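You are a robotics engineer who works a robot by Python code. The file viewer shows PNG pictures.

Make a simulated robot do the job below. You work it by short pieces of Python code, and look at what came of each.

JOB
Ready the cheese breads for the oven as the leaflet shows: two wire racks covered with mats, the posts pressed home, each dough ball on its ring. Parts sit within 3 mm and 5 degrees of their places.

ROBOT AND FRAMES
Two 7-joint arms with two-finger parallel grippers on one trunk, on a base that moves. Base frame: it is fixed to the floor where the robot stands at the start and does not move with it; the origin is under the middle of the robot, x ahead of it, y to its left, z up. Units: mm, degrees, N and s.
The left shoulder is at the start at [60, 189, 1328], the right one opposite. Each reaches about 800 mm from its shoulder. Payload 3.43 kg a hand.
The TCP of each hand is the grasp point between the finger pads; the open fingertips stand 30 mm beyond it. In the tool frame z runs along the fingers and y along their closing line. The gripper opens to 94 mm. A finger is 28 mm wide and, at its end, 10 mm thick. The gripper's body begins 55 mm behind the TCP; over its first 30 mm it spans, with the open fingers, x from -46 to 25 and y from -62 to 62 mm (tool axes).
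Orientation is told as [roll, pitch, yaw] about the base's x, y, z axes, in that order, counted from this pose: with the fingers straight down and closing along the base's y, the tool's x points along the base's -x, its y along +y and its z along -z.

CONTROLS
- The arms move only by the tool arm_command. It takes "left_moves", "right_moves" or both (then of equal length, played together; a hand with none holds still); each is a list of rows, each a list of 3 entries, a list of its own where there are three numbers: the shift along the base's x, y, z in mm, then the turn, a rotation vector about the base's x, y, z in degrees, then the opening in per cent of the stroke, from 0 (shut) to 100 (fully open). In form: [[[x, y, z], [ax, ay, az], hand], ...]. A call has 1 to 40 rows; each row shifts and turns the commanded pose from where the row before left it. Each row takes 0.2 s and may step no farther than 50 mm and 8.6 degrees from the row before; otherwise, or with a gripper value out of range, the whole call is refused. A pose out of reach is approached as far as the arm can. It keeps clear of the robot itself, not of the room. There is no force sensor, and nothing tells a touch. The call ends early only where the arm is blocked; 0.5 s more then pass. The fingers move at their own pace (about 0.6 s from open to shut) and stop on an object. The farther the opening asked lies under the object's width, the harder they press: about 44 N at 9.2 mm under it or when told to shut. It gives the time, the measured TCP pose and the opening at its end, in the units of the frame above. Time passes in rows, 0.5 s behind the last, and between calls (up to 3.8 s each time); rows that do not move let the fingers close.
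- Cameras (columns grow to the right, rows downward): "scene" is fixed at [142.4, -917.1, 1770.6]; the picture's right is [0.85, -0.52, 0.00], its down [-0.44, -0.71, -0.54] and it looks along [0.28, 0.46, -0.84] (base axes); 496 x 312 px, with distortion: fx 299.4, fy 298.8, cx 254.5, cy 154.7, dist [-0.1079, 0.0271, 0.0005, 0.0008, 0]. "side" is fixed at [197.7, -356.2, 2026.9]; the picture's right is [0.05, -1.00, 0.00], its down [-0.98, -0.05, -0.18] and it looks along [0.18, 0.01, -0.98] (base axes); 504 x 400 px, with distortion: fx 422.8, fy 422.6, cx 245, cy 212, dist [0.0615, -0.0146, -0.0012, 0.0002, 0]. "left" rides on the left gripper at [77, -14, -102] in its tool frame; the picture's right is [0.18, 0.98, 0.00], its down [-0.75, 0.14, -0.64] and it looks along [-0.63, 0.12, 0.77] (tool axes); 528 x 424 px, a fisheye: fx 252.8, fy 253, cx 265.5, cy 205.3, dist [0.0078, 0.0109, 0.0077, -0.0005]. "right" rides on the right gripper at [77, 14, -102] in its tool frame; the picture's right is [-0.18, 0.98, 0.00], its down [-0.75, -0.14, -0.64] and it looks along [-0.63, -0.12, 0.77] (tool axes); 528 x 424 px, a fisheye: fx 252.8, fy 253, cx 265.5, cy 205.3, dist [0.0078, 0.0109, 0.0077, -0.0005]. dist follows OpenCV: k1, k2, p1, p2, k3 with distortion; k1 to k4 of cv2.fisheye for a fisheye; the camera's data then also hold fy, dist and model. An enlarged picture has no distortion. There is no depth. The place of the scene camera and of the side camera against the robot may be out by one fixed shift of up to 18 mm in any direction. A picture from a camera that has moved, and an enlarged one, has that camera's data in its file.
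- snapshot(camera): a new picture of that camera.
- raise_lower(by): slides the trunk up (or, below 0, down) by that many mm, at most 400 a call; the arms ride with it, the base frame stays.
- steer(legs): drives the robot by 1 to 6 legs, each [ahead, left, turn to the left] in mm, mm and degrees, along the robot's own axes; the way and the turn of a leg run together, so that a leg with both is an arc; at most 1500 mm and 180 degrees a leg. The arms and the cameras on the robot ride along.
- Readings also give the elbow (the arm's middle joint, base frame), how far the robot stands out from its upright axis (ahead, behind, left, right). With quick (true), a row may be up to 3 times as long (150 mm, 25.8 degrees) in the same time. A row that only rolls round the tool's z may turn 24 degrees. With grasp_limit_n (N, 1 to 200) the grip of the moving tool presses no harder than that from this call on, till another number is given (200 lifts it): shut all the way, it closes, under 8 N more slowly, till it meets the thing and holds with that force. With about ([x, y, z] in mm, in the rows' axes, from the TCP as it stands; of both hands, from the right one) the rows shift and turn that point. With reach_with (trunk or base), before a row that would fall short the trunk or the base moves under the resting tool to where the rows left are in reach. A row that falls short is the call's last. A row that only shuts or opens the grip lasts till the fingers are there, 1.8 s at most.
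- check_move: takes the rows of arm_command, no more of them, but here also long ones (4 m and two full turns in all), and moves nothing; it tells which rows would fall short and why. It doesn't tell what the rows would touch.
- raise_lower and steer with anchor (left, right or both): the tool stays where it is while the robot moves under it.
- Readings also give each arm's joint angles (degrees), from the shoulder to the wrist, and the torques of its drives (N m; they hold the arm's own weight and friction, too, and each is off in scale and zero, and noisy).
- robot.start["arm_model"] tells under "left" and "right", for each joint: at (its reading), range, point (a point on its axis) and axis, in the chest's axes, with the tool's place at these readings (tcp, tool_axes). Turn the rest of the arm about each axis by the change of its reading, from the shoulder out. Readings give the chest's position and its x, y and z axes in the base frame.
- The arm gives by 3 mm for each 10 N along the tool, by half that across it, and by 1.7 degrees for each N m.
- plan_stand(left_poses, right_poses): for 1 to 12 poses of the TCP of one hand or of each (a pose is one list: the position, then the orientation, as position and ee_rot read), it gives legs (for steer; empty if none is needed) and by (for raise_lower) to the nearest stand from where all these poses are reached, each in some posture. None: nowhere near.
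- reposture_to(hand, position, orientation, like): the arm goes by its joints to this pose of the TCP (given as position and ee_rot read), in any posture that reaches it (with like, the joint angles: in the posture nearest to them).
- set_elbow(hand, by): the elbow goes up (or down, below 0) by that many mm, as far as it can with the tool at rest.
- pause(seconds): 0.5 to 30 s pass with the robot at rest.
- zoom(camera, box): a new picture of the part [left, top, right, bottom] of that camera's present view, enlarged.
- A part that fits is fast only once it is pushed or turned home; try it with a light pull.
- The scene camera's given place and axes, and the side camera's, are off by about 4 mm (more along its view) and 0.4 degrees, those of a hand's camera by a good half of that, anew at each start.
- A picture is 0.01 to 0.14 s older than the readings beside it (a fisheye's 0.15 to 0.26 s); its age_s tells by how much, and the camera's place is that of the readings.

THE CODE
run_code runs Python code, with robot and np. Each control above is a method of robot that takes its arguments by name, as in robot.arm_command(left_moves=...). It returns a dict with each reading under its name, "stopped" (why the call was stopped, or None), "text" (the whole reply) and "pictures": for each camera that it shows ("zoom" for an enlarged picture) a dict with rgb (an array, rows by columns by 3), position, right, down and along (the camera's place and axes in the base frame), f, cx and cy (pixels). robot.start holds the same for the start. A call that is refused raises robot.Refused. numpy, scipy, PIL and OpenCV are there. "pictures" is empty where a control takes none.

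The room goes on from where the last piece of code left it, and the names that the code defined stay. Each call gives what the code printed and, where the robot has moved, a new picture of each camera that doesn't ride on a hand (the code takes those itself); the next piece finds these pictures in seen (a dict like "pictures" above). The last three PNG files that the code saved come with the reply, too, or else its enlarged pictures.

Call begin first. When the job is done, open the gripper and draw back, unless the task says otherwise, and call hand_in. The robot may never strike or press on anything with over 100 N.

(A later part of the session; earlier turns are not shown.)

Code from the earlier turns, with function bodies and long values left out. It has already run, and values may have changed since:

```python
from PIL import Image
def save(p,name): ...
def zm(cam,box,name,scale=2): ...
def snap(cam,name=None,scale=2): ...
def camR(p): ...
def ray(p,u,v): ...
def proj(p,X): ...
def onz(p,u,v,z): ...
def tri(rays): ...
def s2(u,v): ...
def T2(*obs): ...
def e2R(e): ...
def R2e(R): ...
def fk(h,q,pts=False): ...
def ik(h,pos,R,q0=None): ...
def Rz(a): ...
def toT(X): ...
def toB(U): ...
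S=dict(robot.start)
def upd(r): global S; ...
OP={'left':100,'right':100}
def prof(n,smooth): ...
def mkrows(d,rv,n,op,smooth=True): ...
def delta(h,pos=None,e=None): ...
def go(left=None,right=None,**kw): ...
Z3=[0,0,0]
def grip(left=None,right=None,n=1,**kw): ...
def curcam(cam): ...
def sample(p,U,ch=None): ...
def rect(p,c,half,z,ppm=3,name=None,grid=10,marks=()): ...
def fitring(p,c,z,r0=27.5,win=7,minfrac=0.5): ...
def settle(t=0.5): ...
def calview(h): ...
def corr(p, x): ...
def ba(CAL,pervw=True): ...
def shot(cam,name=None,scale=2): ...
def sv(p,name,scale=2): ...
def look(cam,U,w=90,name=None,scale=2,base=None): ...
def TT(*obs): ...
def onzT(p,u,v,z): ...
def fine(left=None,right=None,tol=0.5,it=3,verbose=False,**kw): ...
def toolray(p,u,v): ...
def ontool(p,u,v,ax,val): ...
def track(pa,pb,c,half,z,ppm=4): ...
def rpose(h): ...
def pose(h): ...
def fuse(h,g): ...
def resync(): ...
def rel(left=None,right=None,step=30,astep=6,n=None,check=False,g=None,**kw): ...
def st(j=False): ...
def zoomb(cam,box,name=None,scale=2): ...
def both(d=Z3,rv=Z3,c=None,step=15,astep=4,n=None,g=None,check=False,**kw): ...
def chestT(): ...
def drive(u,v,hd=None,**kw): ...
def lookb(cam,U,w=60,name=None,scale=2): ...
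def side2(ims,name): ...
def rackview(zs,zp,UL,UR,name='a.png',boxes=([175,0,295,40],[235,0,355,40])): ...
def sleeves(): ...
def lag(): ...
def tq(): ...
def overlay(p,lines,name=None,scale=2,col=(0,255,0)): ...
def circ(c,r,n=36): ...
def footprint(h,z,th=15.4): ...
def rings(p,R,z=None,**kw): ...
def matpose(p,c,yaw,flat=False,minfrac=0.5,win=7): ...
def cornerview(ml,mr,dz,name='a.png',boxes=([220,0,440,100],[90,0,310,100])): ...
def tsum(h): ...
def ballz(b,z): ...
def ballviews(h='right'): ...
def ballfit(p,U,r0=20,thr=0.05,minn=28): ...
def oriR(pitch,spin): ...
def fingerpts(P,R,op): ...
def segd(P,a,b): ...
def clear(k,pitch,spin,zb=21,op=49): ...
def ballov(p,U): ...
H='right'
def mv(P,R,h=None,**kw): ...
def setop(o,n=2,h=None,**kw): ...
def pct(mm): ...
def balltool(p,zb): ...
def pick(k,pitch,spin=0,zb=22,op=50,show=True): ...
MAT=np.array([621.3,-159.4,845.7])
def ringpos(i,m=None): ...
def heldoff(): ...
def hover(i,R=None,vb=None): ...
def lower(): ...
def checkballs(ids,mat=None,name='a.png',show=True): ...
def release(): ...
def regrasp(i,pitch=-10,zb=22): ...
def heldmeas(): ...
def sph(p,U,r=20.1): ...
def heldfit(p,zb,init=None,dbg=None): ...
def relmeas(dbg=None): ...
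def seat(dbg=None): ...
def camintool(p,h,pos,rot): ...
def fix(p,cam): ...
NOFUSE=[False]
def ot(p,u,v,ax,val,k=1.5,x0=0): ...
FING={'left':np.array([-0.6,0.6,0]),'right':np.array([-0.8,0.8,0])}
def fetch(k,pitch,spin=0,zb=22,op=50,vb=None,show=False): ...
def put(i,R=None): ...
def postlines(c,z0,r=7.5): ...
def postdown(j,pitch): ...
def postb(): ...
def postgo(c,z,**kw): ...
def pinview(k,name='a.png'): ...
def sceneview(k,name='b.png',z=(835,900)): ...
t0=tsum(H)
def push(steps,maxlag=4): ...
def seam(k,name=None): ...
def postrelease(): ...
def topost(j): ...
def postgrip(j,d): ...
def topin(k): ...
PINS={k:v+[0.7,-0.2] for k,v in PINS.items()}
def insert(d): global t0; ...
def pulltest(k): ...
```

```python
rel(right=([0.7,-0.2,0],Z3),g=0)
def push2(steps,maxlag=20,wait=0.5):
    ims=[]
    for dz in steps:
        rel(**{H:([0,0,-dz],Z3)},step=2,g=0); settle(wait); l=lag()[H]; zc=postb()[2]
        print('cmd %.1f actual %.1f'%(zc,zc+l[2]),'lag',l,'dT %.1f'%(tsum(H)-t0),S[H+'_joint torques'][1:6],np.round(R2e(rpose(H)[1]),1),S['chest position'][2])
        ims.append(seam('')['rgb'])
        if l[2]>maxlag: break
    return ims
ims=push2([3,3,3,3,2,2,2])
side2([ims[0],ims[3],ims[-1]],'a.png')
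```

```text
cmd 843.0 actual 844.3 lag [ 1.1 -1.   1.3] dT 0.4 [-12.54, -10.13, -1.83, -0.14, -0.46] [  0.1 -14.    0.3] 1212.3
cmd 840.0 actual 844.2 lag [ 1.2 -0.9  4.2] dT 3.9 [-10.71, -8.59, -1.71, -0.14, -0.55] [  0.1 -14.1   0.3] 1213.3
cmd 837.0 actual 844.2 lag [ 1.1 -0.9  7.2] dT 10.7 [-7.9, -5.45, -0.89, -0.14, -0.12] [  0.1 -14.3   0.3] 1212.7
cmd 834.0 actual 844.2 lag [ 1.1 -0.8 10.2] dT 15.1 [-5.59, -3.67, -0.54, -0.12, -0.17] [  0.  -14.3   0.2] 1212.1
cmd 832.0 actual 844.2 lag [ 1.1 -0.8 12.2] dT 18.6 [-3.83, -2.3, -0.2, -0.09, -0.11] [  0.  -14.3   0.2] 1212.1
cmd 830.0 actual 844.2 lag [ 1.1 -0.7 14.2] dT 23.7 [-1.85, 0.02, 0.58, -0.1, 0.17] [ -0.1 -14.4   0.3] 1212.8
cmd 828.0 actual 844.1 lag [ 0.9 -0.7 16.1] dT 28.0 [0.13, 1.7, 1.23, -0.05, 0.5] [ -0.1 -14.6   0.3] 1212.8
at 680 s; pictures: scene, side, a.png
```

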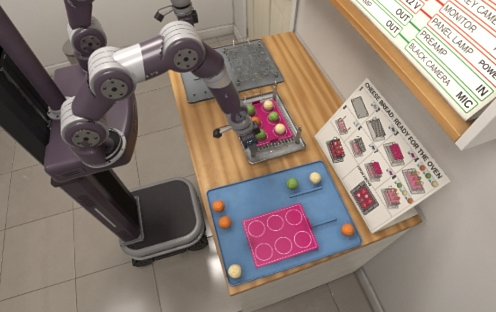

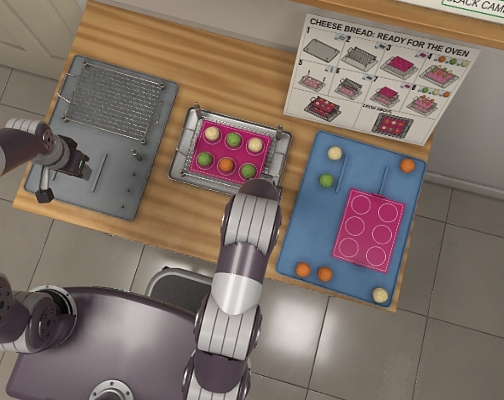

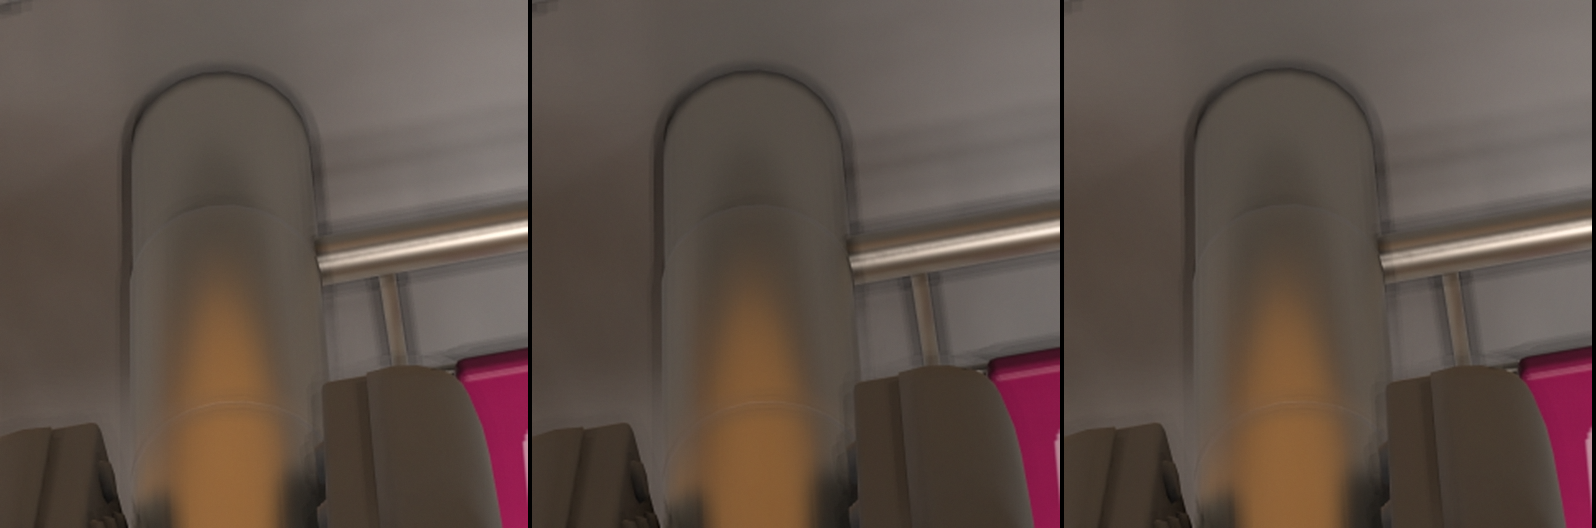

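```python
def pulltest(k,maxup=4.2):
    l=lag()[H][2]; ims=[seam(k)['rgb']]
    rel(right=([0,0,l],Z3),step=3,g=0); settle(); T0=np.array(S[H+'_joint torques'][1:4]); print('unloaded',round(tsum(H)-t0,1),T0); up=0
    for j in range(int(round(maxup/0.7))):
        rel(right=([0,0,0.7],Z3),g=0); settle(); up+=0.7; dT=tsum(H)-t0; print('pull',round(up,1),lag()[H],round(dT,1),np.array(S[H+'_joint torques'][1:4])-T0)
        if j==3: ims.append(seam(k)['rgb'])
    ims.append(seam(k)['rgb']); side2(ims,'a.png')
    rel(right=([0,0,-up+0.3],Z3),g=0); settle(); print('eased',round(tsum(H)-t0,1))
pulltest('NR',3.5)
```

```text
unloaded -1.2 [-13.15 -10.86  -2.1 ]
pull 0.7 [ 0.2 -1.3  0.1] -0.7 [0.22 0.26 0.02]
pull 1.4 [ 0.8 -0.4 -0.1] 0.4 [0.43 0.75 0.38]
pull 2.1 [ 1.   0.2 -0.2] -0.6 [0.16 0.23 0.16]
pull 2.8 [ 0.7  0.1 -0.9] 0.7 [0.44 0.91 0.5 ]
pull 3.5 [ 0.7  0.1 -1.6] 0.8 [0.59 0.93 0.48]
eased -0.3
at 689 s; pictures: scene, side, a.png
```

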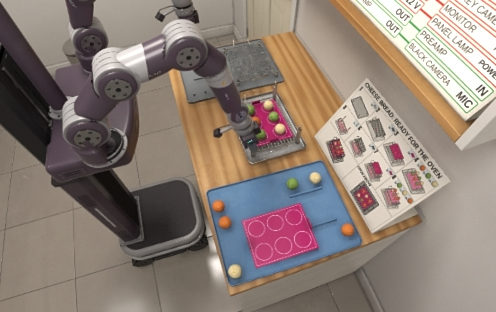

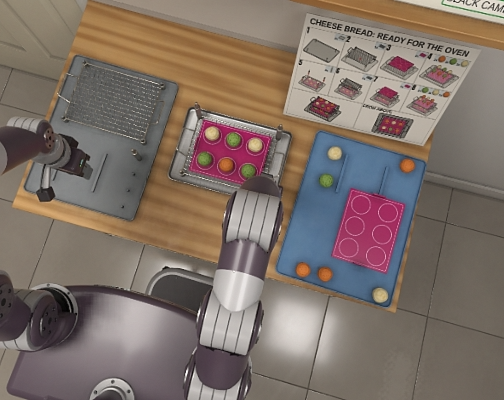

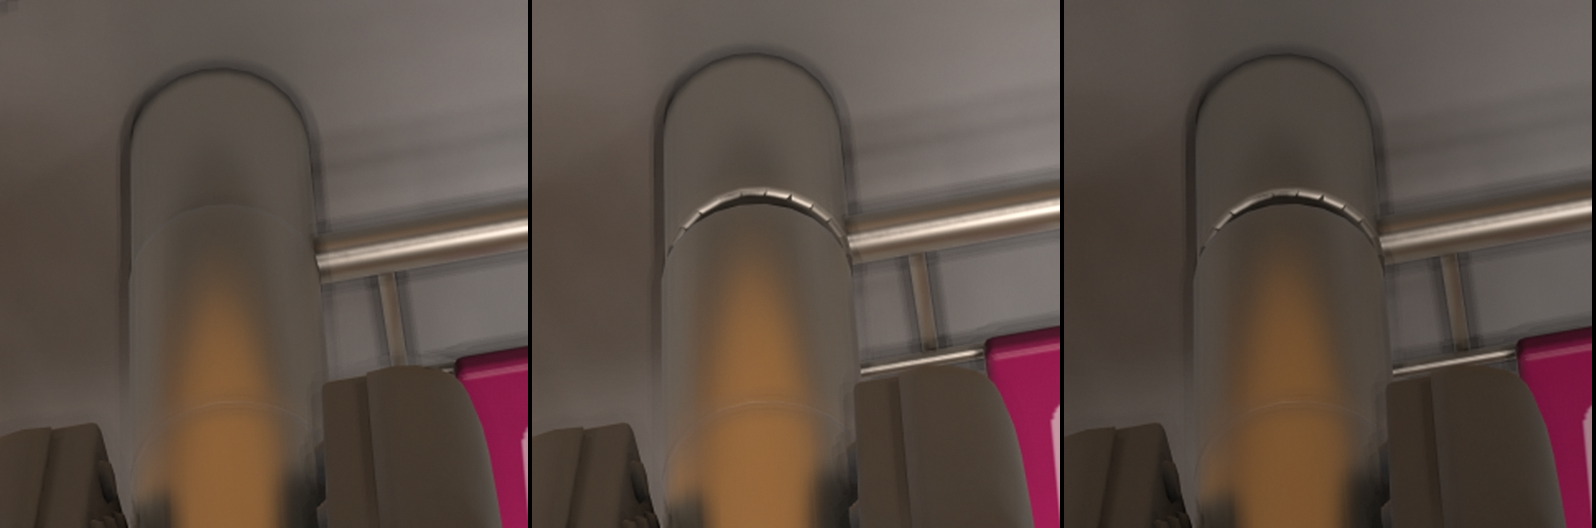

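```python
rel(right=([0,0,-1.5],Z3),g=0); settle(); a=seam('NR')
setop(pct(30),n=3); settle(); NOFUSE[0]=False; st(); b=seam('NR')
side2([a['rgb'],b['rgb']],'c.png')
pz=look(H,np.r_[PINS['NR'],875],150); P,R=pose(H); c=P+R@(FING[H]+[0,0,15]); print(c)
overlay(pz,postlines(c,843.5,8),'a.png',scale=1.8)
sceneview('NR',z=(815,900))
```

```text
left est [ 423.14  140.86 1081.94] [ 0.05 -0.07 -1.31] read [ 423.33  140.46 1081.4 ] [ 0.   0.1 -1.4] open 30.2 
right est [ 526.31 -280.49  901.86] [ -0.03 -13.98   0.23] read [ 525.52 -281.22  900.8 ] [  0.2 -14.    0.2] open 30.6 
t 692.4 chest [  41.54 -104.69 1214.  ]
[ 530.59 -279.69  887.54]
picture right = [ 0.95 -0.32  0.  ]
at 692 s; pictures: scene, side, c.png, a.png, b.png
```

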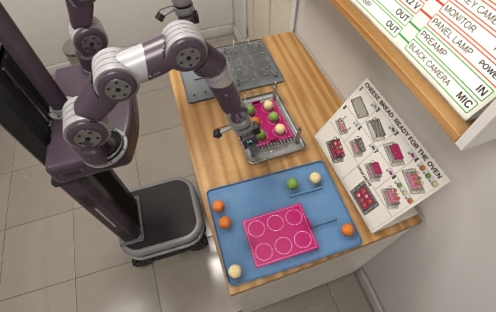

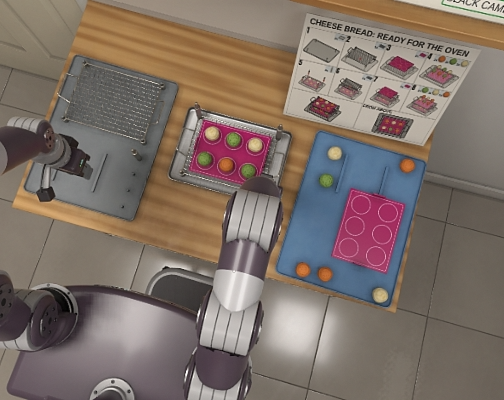

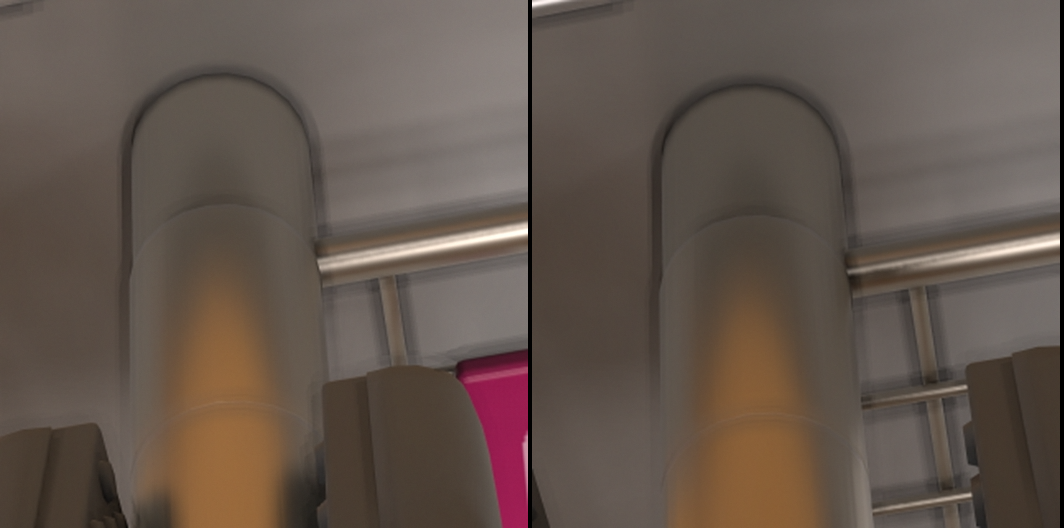

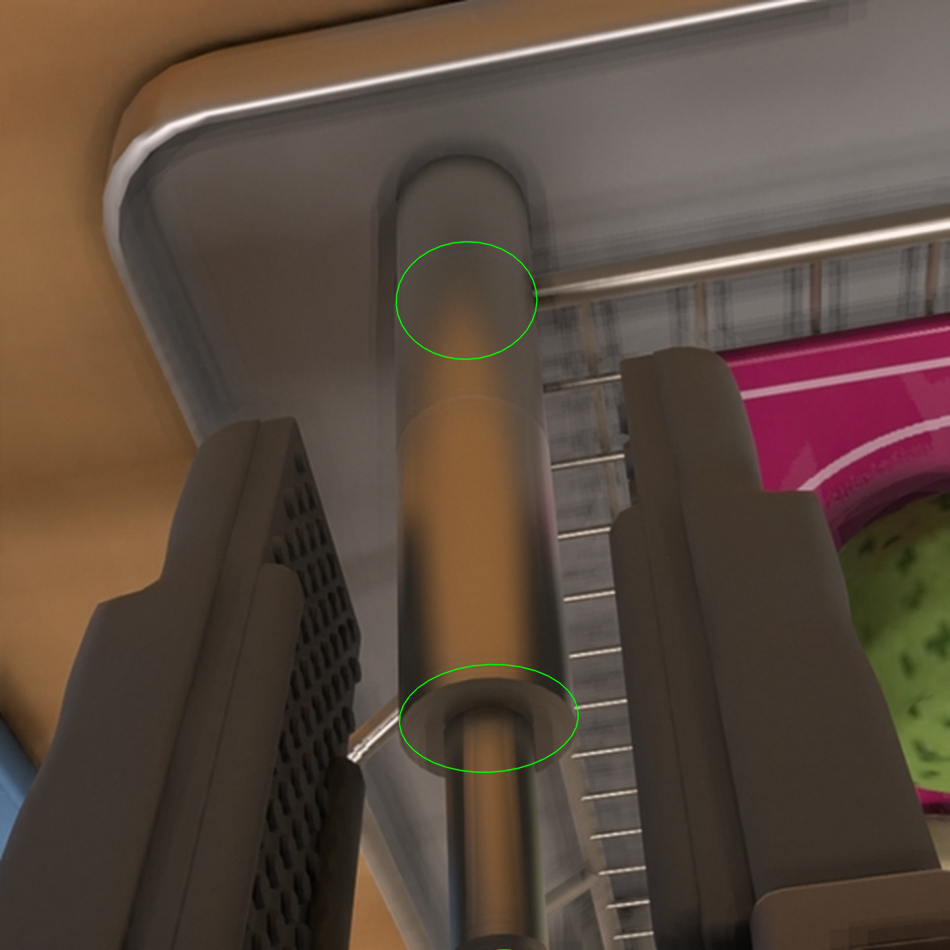

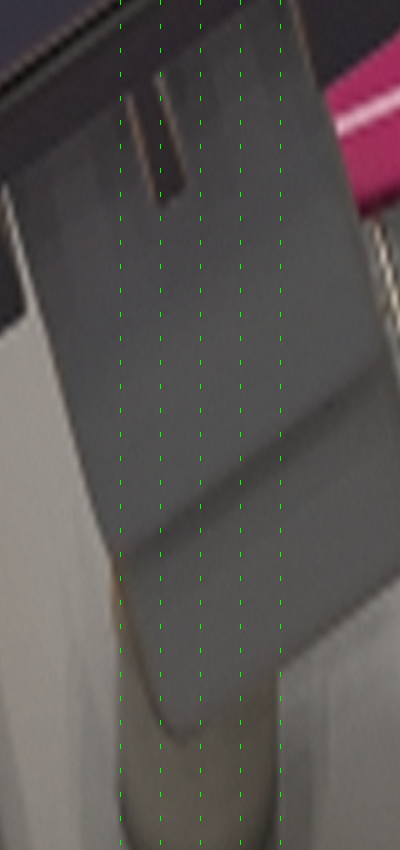

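```python
P=pose(H)[0]; mv(P+[0,0,30],None,step=6); OP[H]=100; mv(P+[0,0,110],None,step=15)
def tipviews(keys,views,name,z=927,w=40):
    rows=[]
    for Pv,pit in views:
        mv(Pv,oriR(pit,0)); settle(); p=shot(H); m,idx=matpose(p,MAT,0,minfrac=0.35,win=4.5); print('cam',toT(p['position']),'mat',m,idx); row=[]
        for k in keys:
            sg=np.array([90 if k[0]=='F' else -90,120 if k[1]=='L' else -120,0]); c=m[:3]+Rz(m[5])@sg+[0,-0.6,0]; dz=m[2]-845.9
            pz=look(H,np.r_[c[:2],z-12],w+25,base=p)
            row+=[rect(pz,c[:2],11,z+dz,ppm=11,grid=0,marks=[(c[0],c[1],2),(c[0],c[1],4)]),rect(pz,c[:2],11,z-24+dz,ppm=11,grid=0,marks=[(c[0],c[1],8)])]
        rows.append(np.hstack(row))
    Image.fromarray(np.vstack(rows)).save(name)
tipviews(['FL','FR','NR'],[([590,-220,1050],-8),([590,-130,1080],-8),([600,-340,1060],-8)],'a.png')
pq=look('scene',[620,-200,880],90,'b.png')
```

```text
cam [ 500.01 -203.14 1137.44] mat [ 621.91 -159.38  846.13    0.02    0.28    0.06] [0, 1, 2, 3, 4, 5]
cam [ 501.39 -112.96 1169.48] mat [ 622.55 -158.9   845.6     0.07   -0.31    0.15] [0, 1, 2, 3, 4, 5]
cam [ 510.04 -324.88 1147.88] mat [ 621.59 -159.11  845.82   -0.05    0.06    0.14] [0, 1, 2, 3, 4, 5]
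at 702 s; pictures: scene, side, a.png, b.png
```

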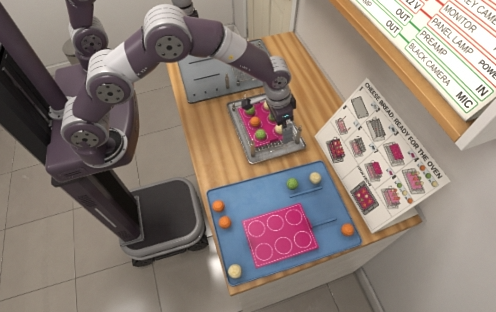

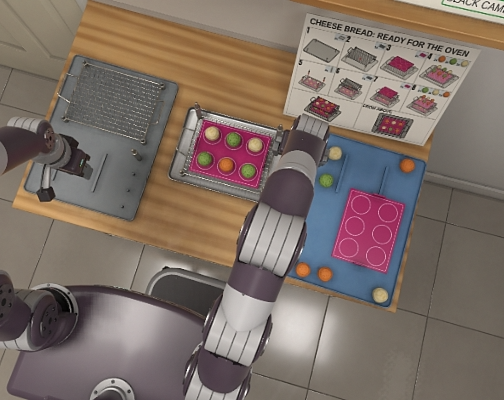

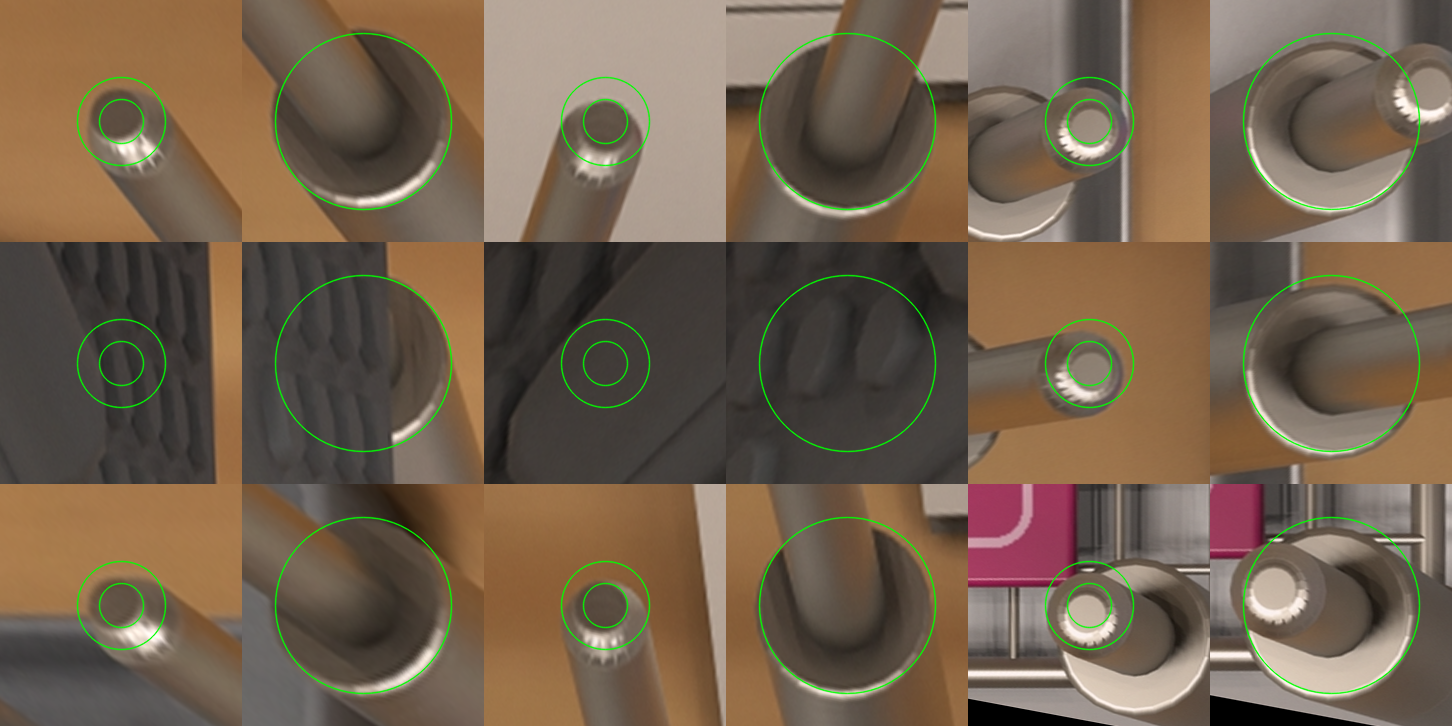

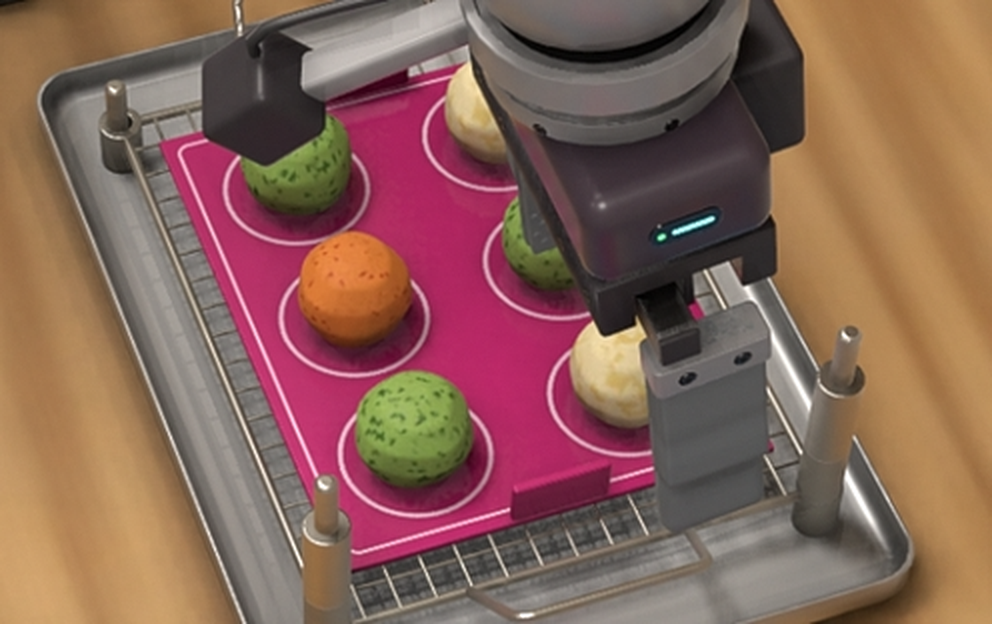

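```python
def toppress(k,pitch=0,depth=12):
    global t0
    c=PINS[k]+[-0.5,0]; R=oriR(pitch,0); off=R@(FING[H]+[0,0,30]); OP[H]=0
    mv(np.r_[c,990]-off,R); setop(0,n=3,grasp_limit_n=200); mv(np.r_[c,950]-off,R,step=10); settle(); shot(H); mv(np.r_[c,932]-off,R,step=5); settle()
    pz=look(H,np.r_[c,925],70); tip=pose(H)[0]+pose(H)[1]@(FING[H]+[0,0,30])
    overlay(pz,[circ([tip[0],tip[1],927],2),circ([tip[0],tip[1],903],8)],'b.png',scale=1.3); print(tip)
toppress('NR')
```

```text
[ 532.01 -280.29  932.04]
at 707 s; pictures: scene, side, b.png
```

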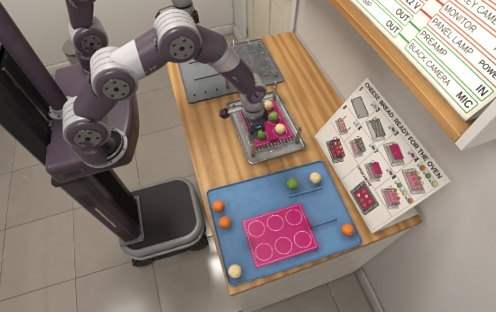

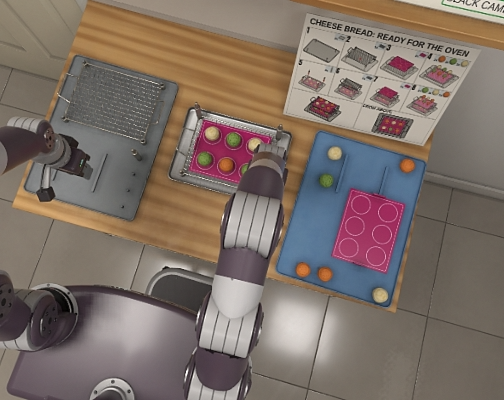

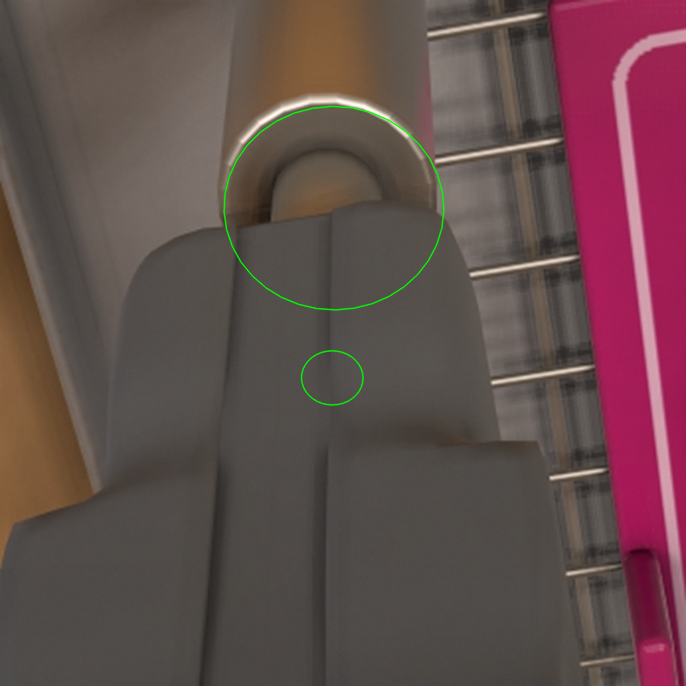

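```python
def tipz(): return pose(H)[0][2]-30
def press(steps,maxlag=14):
    global t0
    NOFUSE[0]=True; t0=tsum(H); tot=0
    for dz in steps:
        rel(**{H:([0,0,-dz],Z3)},step=2,g=0); tot+=dz; l=lag()[H]
        print('cmd %.1f actual %.1f'%(tipz(),tipz()+l[2]),'lag',l,'dT %.1f'%(tsum(H)-t0),S[H+'_opening'])
        if l[2]>maxlag: break
    settle(1.0); rel(**{H:([0,0,tot],Z3)},step=4,g=0); NOFUSE[0]=False
press([4,2,2,2,2,2,2,2],12.5)
```

```text
cmd 928.0 actual 927.7 lag [ 0.1  0.2 -0.3] dT -0.0 0.0
cmd 926.0 actual 927.5 lag [ 0.2 -0.   1.5] dT 1.9 0.0
cmd 924.0 actual 927.5 lag [0.3 0.  3.5] dT 6.4 0.0
cmd 922.0 actual 927.5 lag [0.2 0.1 5.5] dT 10.6 0.0
cmd 920.0 actual 927.4 lag [0.3 0.2 7.4] dT 12.7 0.0
cmd 918.0 actual 927.4 lag [0.3 0.2 9.4] dT 14.6 0.0
cmd 916.0 actual 927.4 lag [ 0.2  0.2 11.4] dT 18.2 0.0
cmd 914.0 actual 927.4 lag [ 0.1  0.3 13.4] dT 23.9 0.0
at 716 s; pictures: scene, side
```

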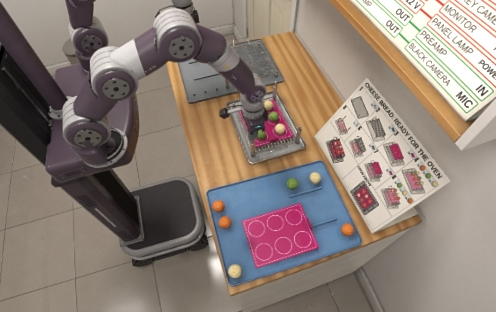

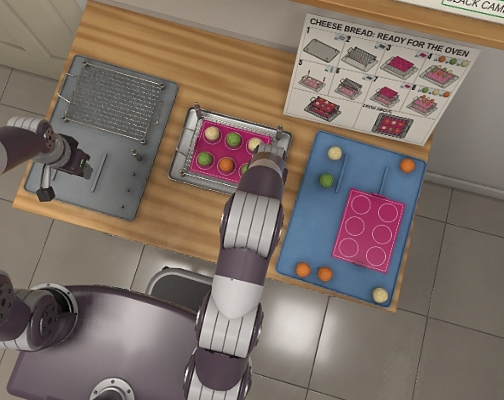

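```python
def slidetest(k,pitch=0,d=(0,0),name='a.png',F=2,up=6):
    global t0
    c=PINS[k]+np.array([-0.5,-0.3])+d; R=oriR(pitch,0); G=np.r_[c,888]-R@(FING[H]+[0,0,15])
    P=pose(H)[0]; mv([P[0],P[1],max(P[2],G[2]+65)],None,step=8); setop(pct(28),n=2); mv(G+[0,0,65],R); mv(G,R,step=8); settle(); shot(H)
    NOFUSE[0]=True; setop(0,n=3,grasp_limit_n=F); settle(1.0); print('opening',S[H+'_opening']); t0=tsum(H)
    b=look(H,np.r_[c,848],70); box=None; u,v=proj(shot(H),toB(np.r_[c,848]))[0]; box=[int(u-35),int(v-35),int(u+35),int(v+35)]
    ims=[zoomb(H,box)['rgb']]
    for j in range(3):
        rel(**{H:([0,0,up/3],Z3)},g=0,n=3); settle(); print(lag()[H],round(tsum(H)-t0,1)); 
        if j>0: ims.append(zoomb(H,box)['rgb'])
    side2(ims,name)
slidetest('NR')
```

```text
opening 15.7
[-0.7 -0.6 -1.2] -5.1
[-0.2 -1.5 -2.4] -2.6
[ 0.5 -0.6  0.2] -0.2
at 728 s; pictures: scene, side, a.png
```

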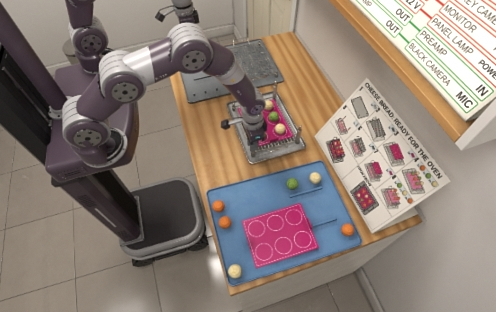

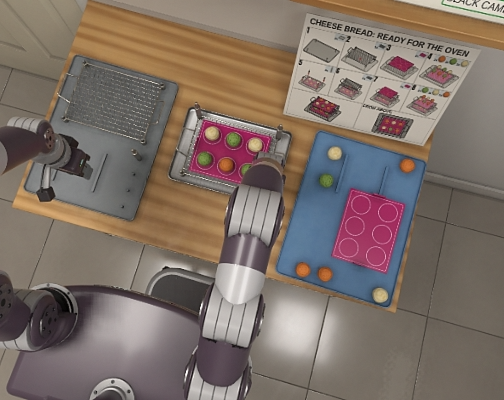

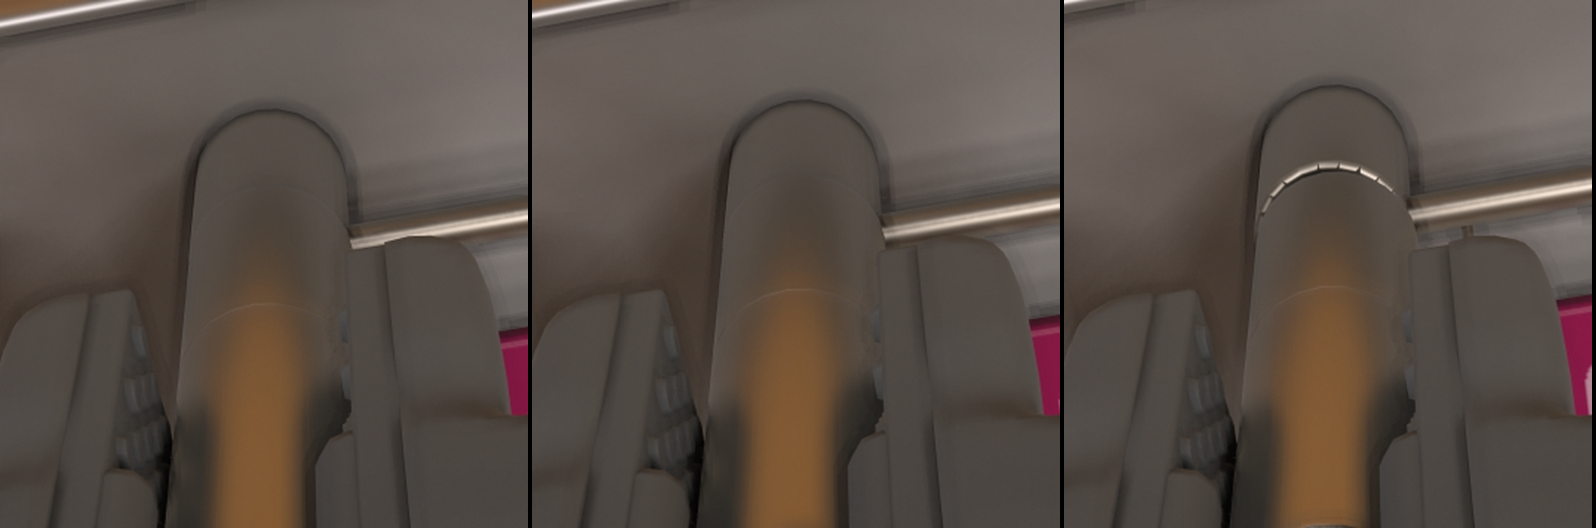

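```python
def slide_here(k,F=1,up=6,name='a.png',n=3):
    global t0
    c=PINS[k]; NOFUSE[0]=True; setop(0,n=3,grasp_limit_n=F); settle(1.5); print('opening',S[H+'_opening']); t0=tsum(H)
    u,v=proj(shot(H),toB(np.r_[c,848]))[0]; box=[int(u-35),int(v-35),int(u+35),int(v+35)]
    ims=[zoomb(H,box)['rgb']]
    for j in range(n):
        rel(**{H:([0,0,up/n],Z3)},g=0,n=3); settle(); print(lag()[H],round(tsum(H)-t0,1)); 
        if j>=n-2: ims.append(zoomb(H,box)['rgb'])
    side2(ims,name)
rel(right=([0,0,-1.5],Z3),g=0); setop(pct(24),n=3); rel(right=([0,0,-4.5],Z3),g=0); settle()
slide_here('NR')
```

```text
opening 15.7
[0.2 0.3 0.6] -1.6
[-0.5  1.1  0.9] -1.6
[-0.5  0.1  1.1] -1.6
at 739 s; pictures: scene, side, a.png
```

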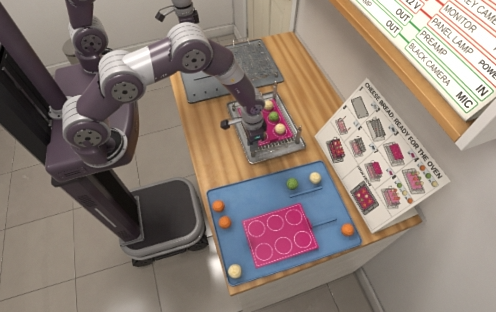

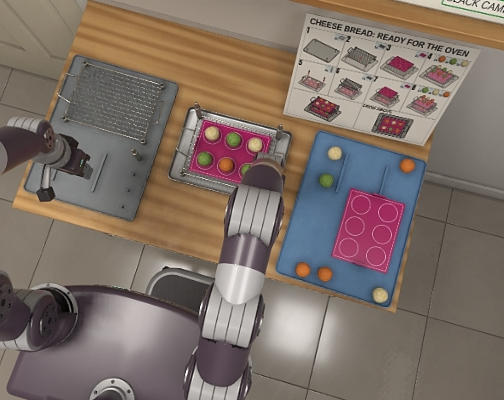

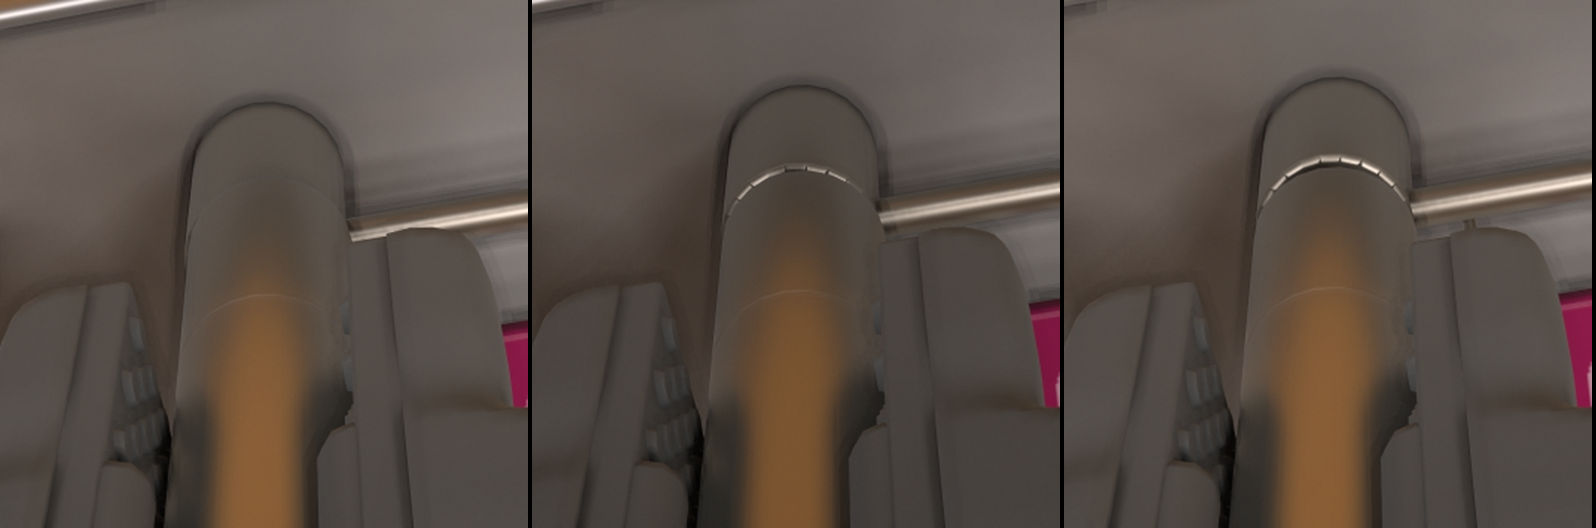

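```python
rel(right=([0,0,-4],Z3),g=0); setop(pct(24),n=3); rel(right=([0,0,-2],Z3),g=0); NOFUSE[0]=False
Gt,Rt=pose(H); print(Gt)
mv(Gt+[0,0,62],None,step=8); setop(0,n=3,grasp_limit_n=200); settle(); print(tipz())
mv([Gt[0],Gt[1],932+30],None); press([4,2,3,3,3,2],12.5)
setop(pct(24),n=3); mv(Gt,Rt,step=8); settle(); slide_here('NR')
```

```text
[ 530.79 -279.94  903.49]
936.9466789032797
cmd 927.9 actual 927.9 lag [-0.5 -0.3  0. ] dT 2.3 0.0
cmd 925.9 actual 927.8 lag [-0.8 -0.1  1.9] dT 7.0 0.0
cmd 922.9 actual 927.7 lag [-0.1 -0.   4.8] dT 12.0 0.0
cmd 919.9 actual 927.7 lag [-0.2  0.1  7.8] dT 16.6 0.0
cmd 916.9 actual 927.6 lag [-0.3 -0.  10.7] dT 24.7 0.0
cmd 914.9 actual 927.6 lag [-0.3  0.1 12.7] dT 25.6 0.0
opening 16.2
[-0.2 -1.2 -1.2] -2.0
[-0.9 -1.  -0.4] -0.8
[-0.4 -0.4 -0.5] -1.2
at 763 s; pictures: scene, side, a.png
```

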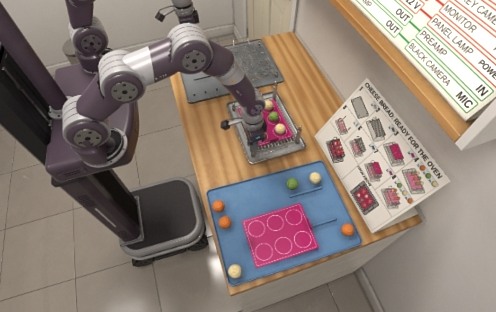

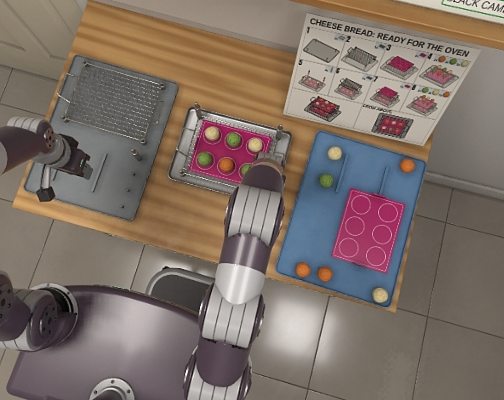

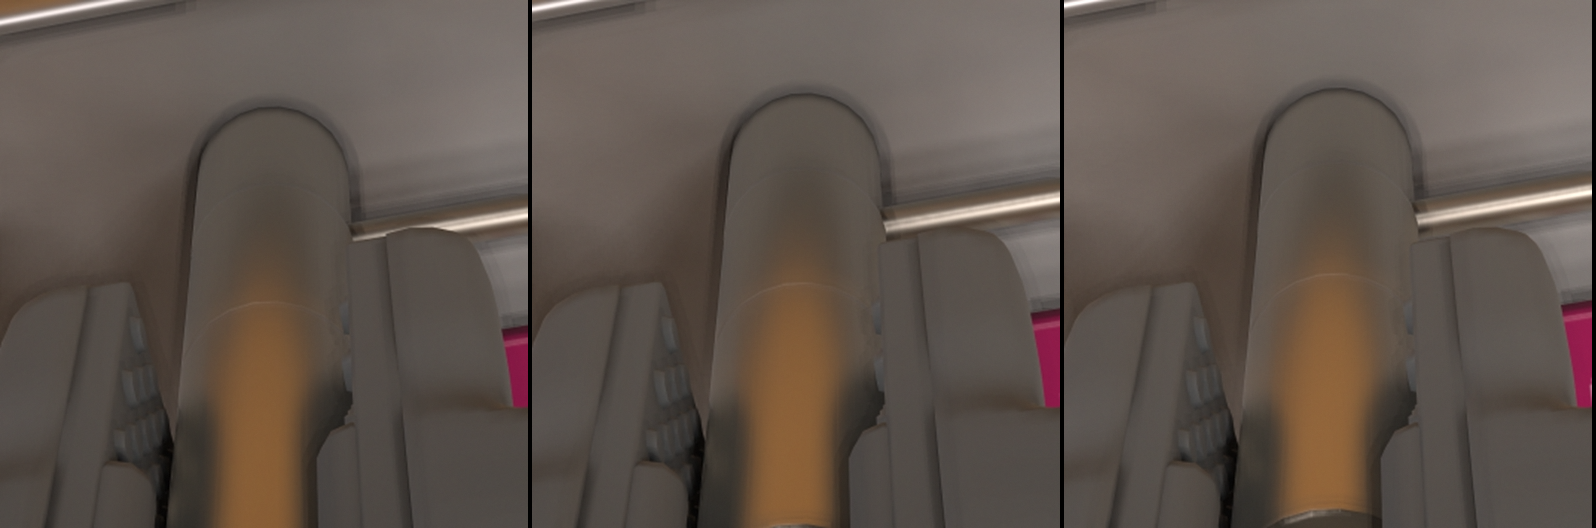

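```python
setop(pct(24),n=3); rel(right=([0,0,-6],Z3),g=0); settle(); slide_here('NR',F=3,up=6,n=6)
```

```text
opening 15.7
[ 0.7  0.5 -0.1] -4.2
[ 0.7  0.5 -1.1] -6.5
[ 0.1 -0.8 -2. ] -4.2
[ 0.8 -0.1 -1.4] -4.2
[ 0.8 -0.1 -2.4] -3.9
[ 0.  -0.4 -3.5] -5.3
at 777 s; pictures: scene, side, a.png
```

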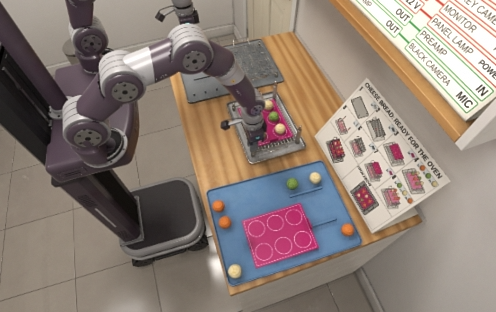

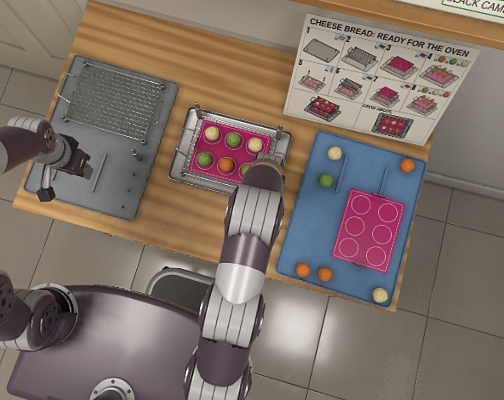

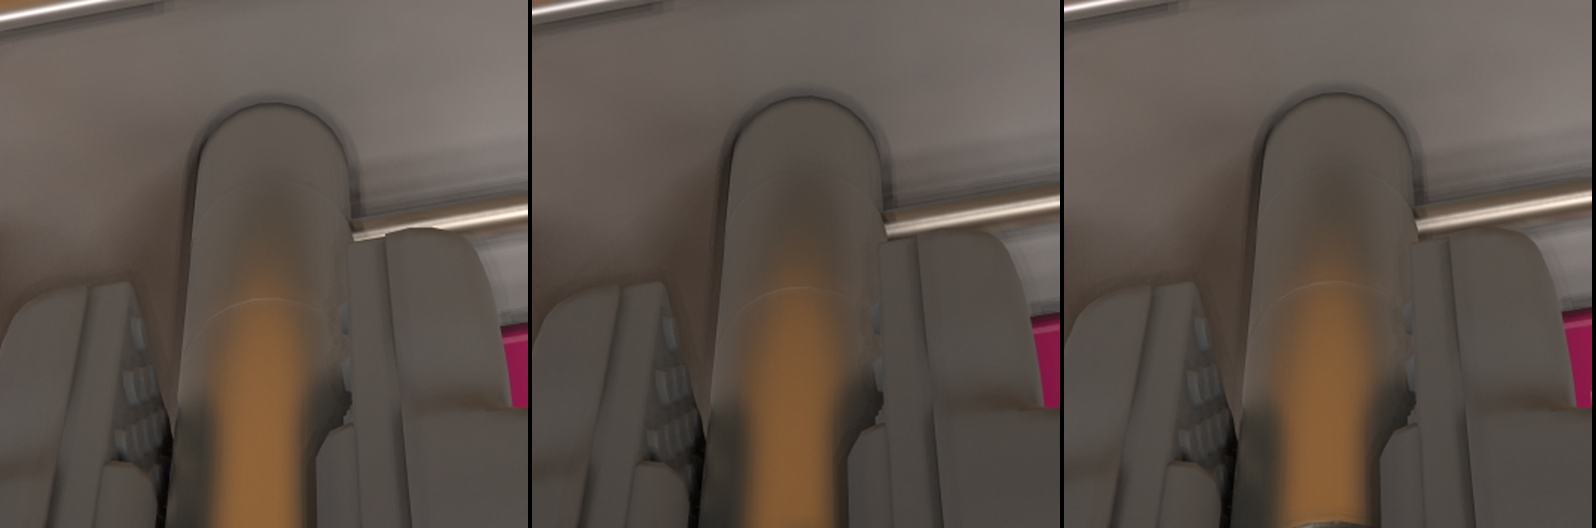

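```python
rel(right=([0,0,-2.5],Z3),g=0); setop(pct(30),n=3,grasp_limit_n=200); settle(); NOFUSE[0]=False
P=pose(H)[0]; mv(P+[0,0,30],None,step=6); mv(P+[0,0,95],None,step=15)
pz=topost(3)
```

```text
left est [ 423.3   519.99 1081.67] [ 0.03 -0.13 -0.43] read [ 422.77  519.11 1081.7 ] [-0.  -0.1 -0.4] open 30.2 
right est [538.31  94.23 883.46] [ -0.01 -13.94   0.13] read [538.36  93.33 884.  ] [ -0.1 -13.9   0.4] open 30.8 
t 791.9 chest [  45.59  268.84 1213.5 ]
at 792 s; pictures: scene, side, a.png
```

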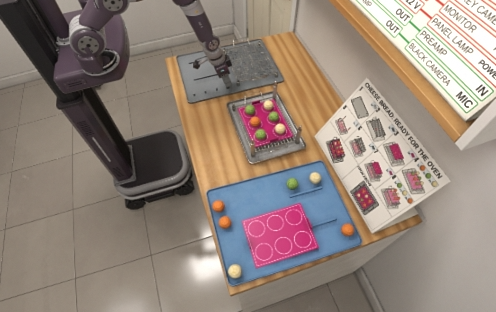

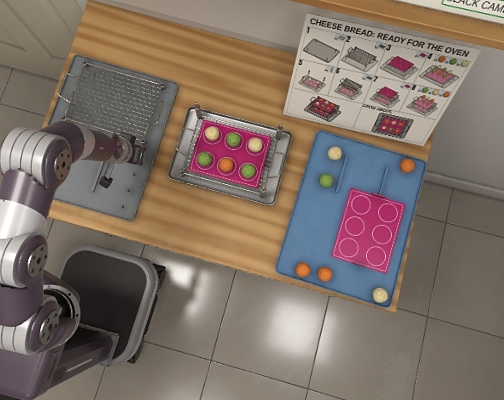

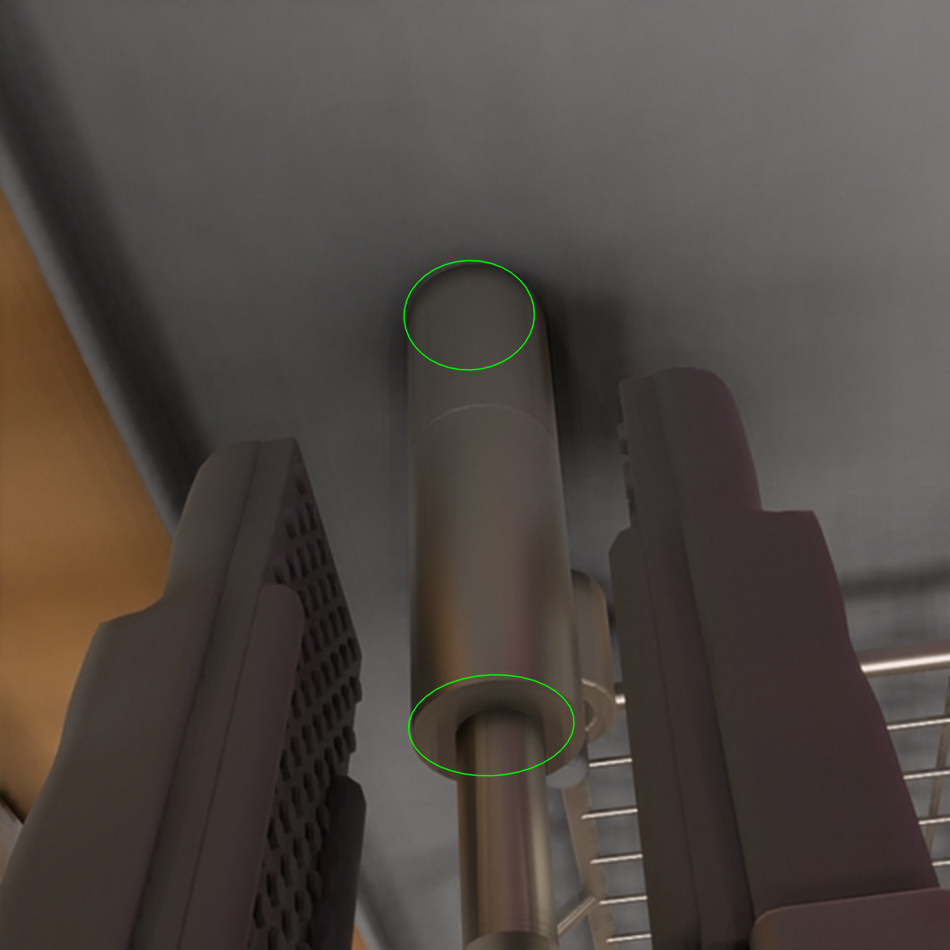

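```python
PINS['NL']=PINS['NL']+[-0.7,0]
postgrip(3,[0.9,0.9]); pz=topin('NL')
```

```text
opening 14.9
[ 9.02  0.81 59.54]
4 0.4 [ 0.8  0.5 -0.3]
10 -0.0 [-0.1 -0.6  0. ]
16 -0.1 [ 0.7 -0.1  0.1]
post bottom [531.25 -39.64 866.52]
picture right = [ 0.97 -0.23  0.  ]
at 809 s; pictures: scene, side, a.png, b.png
```

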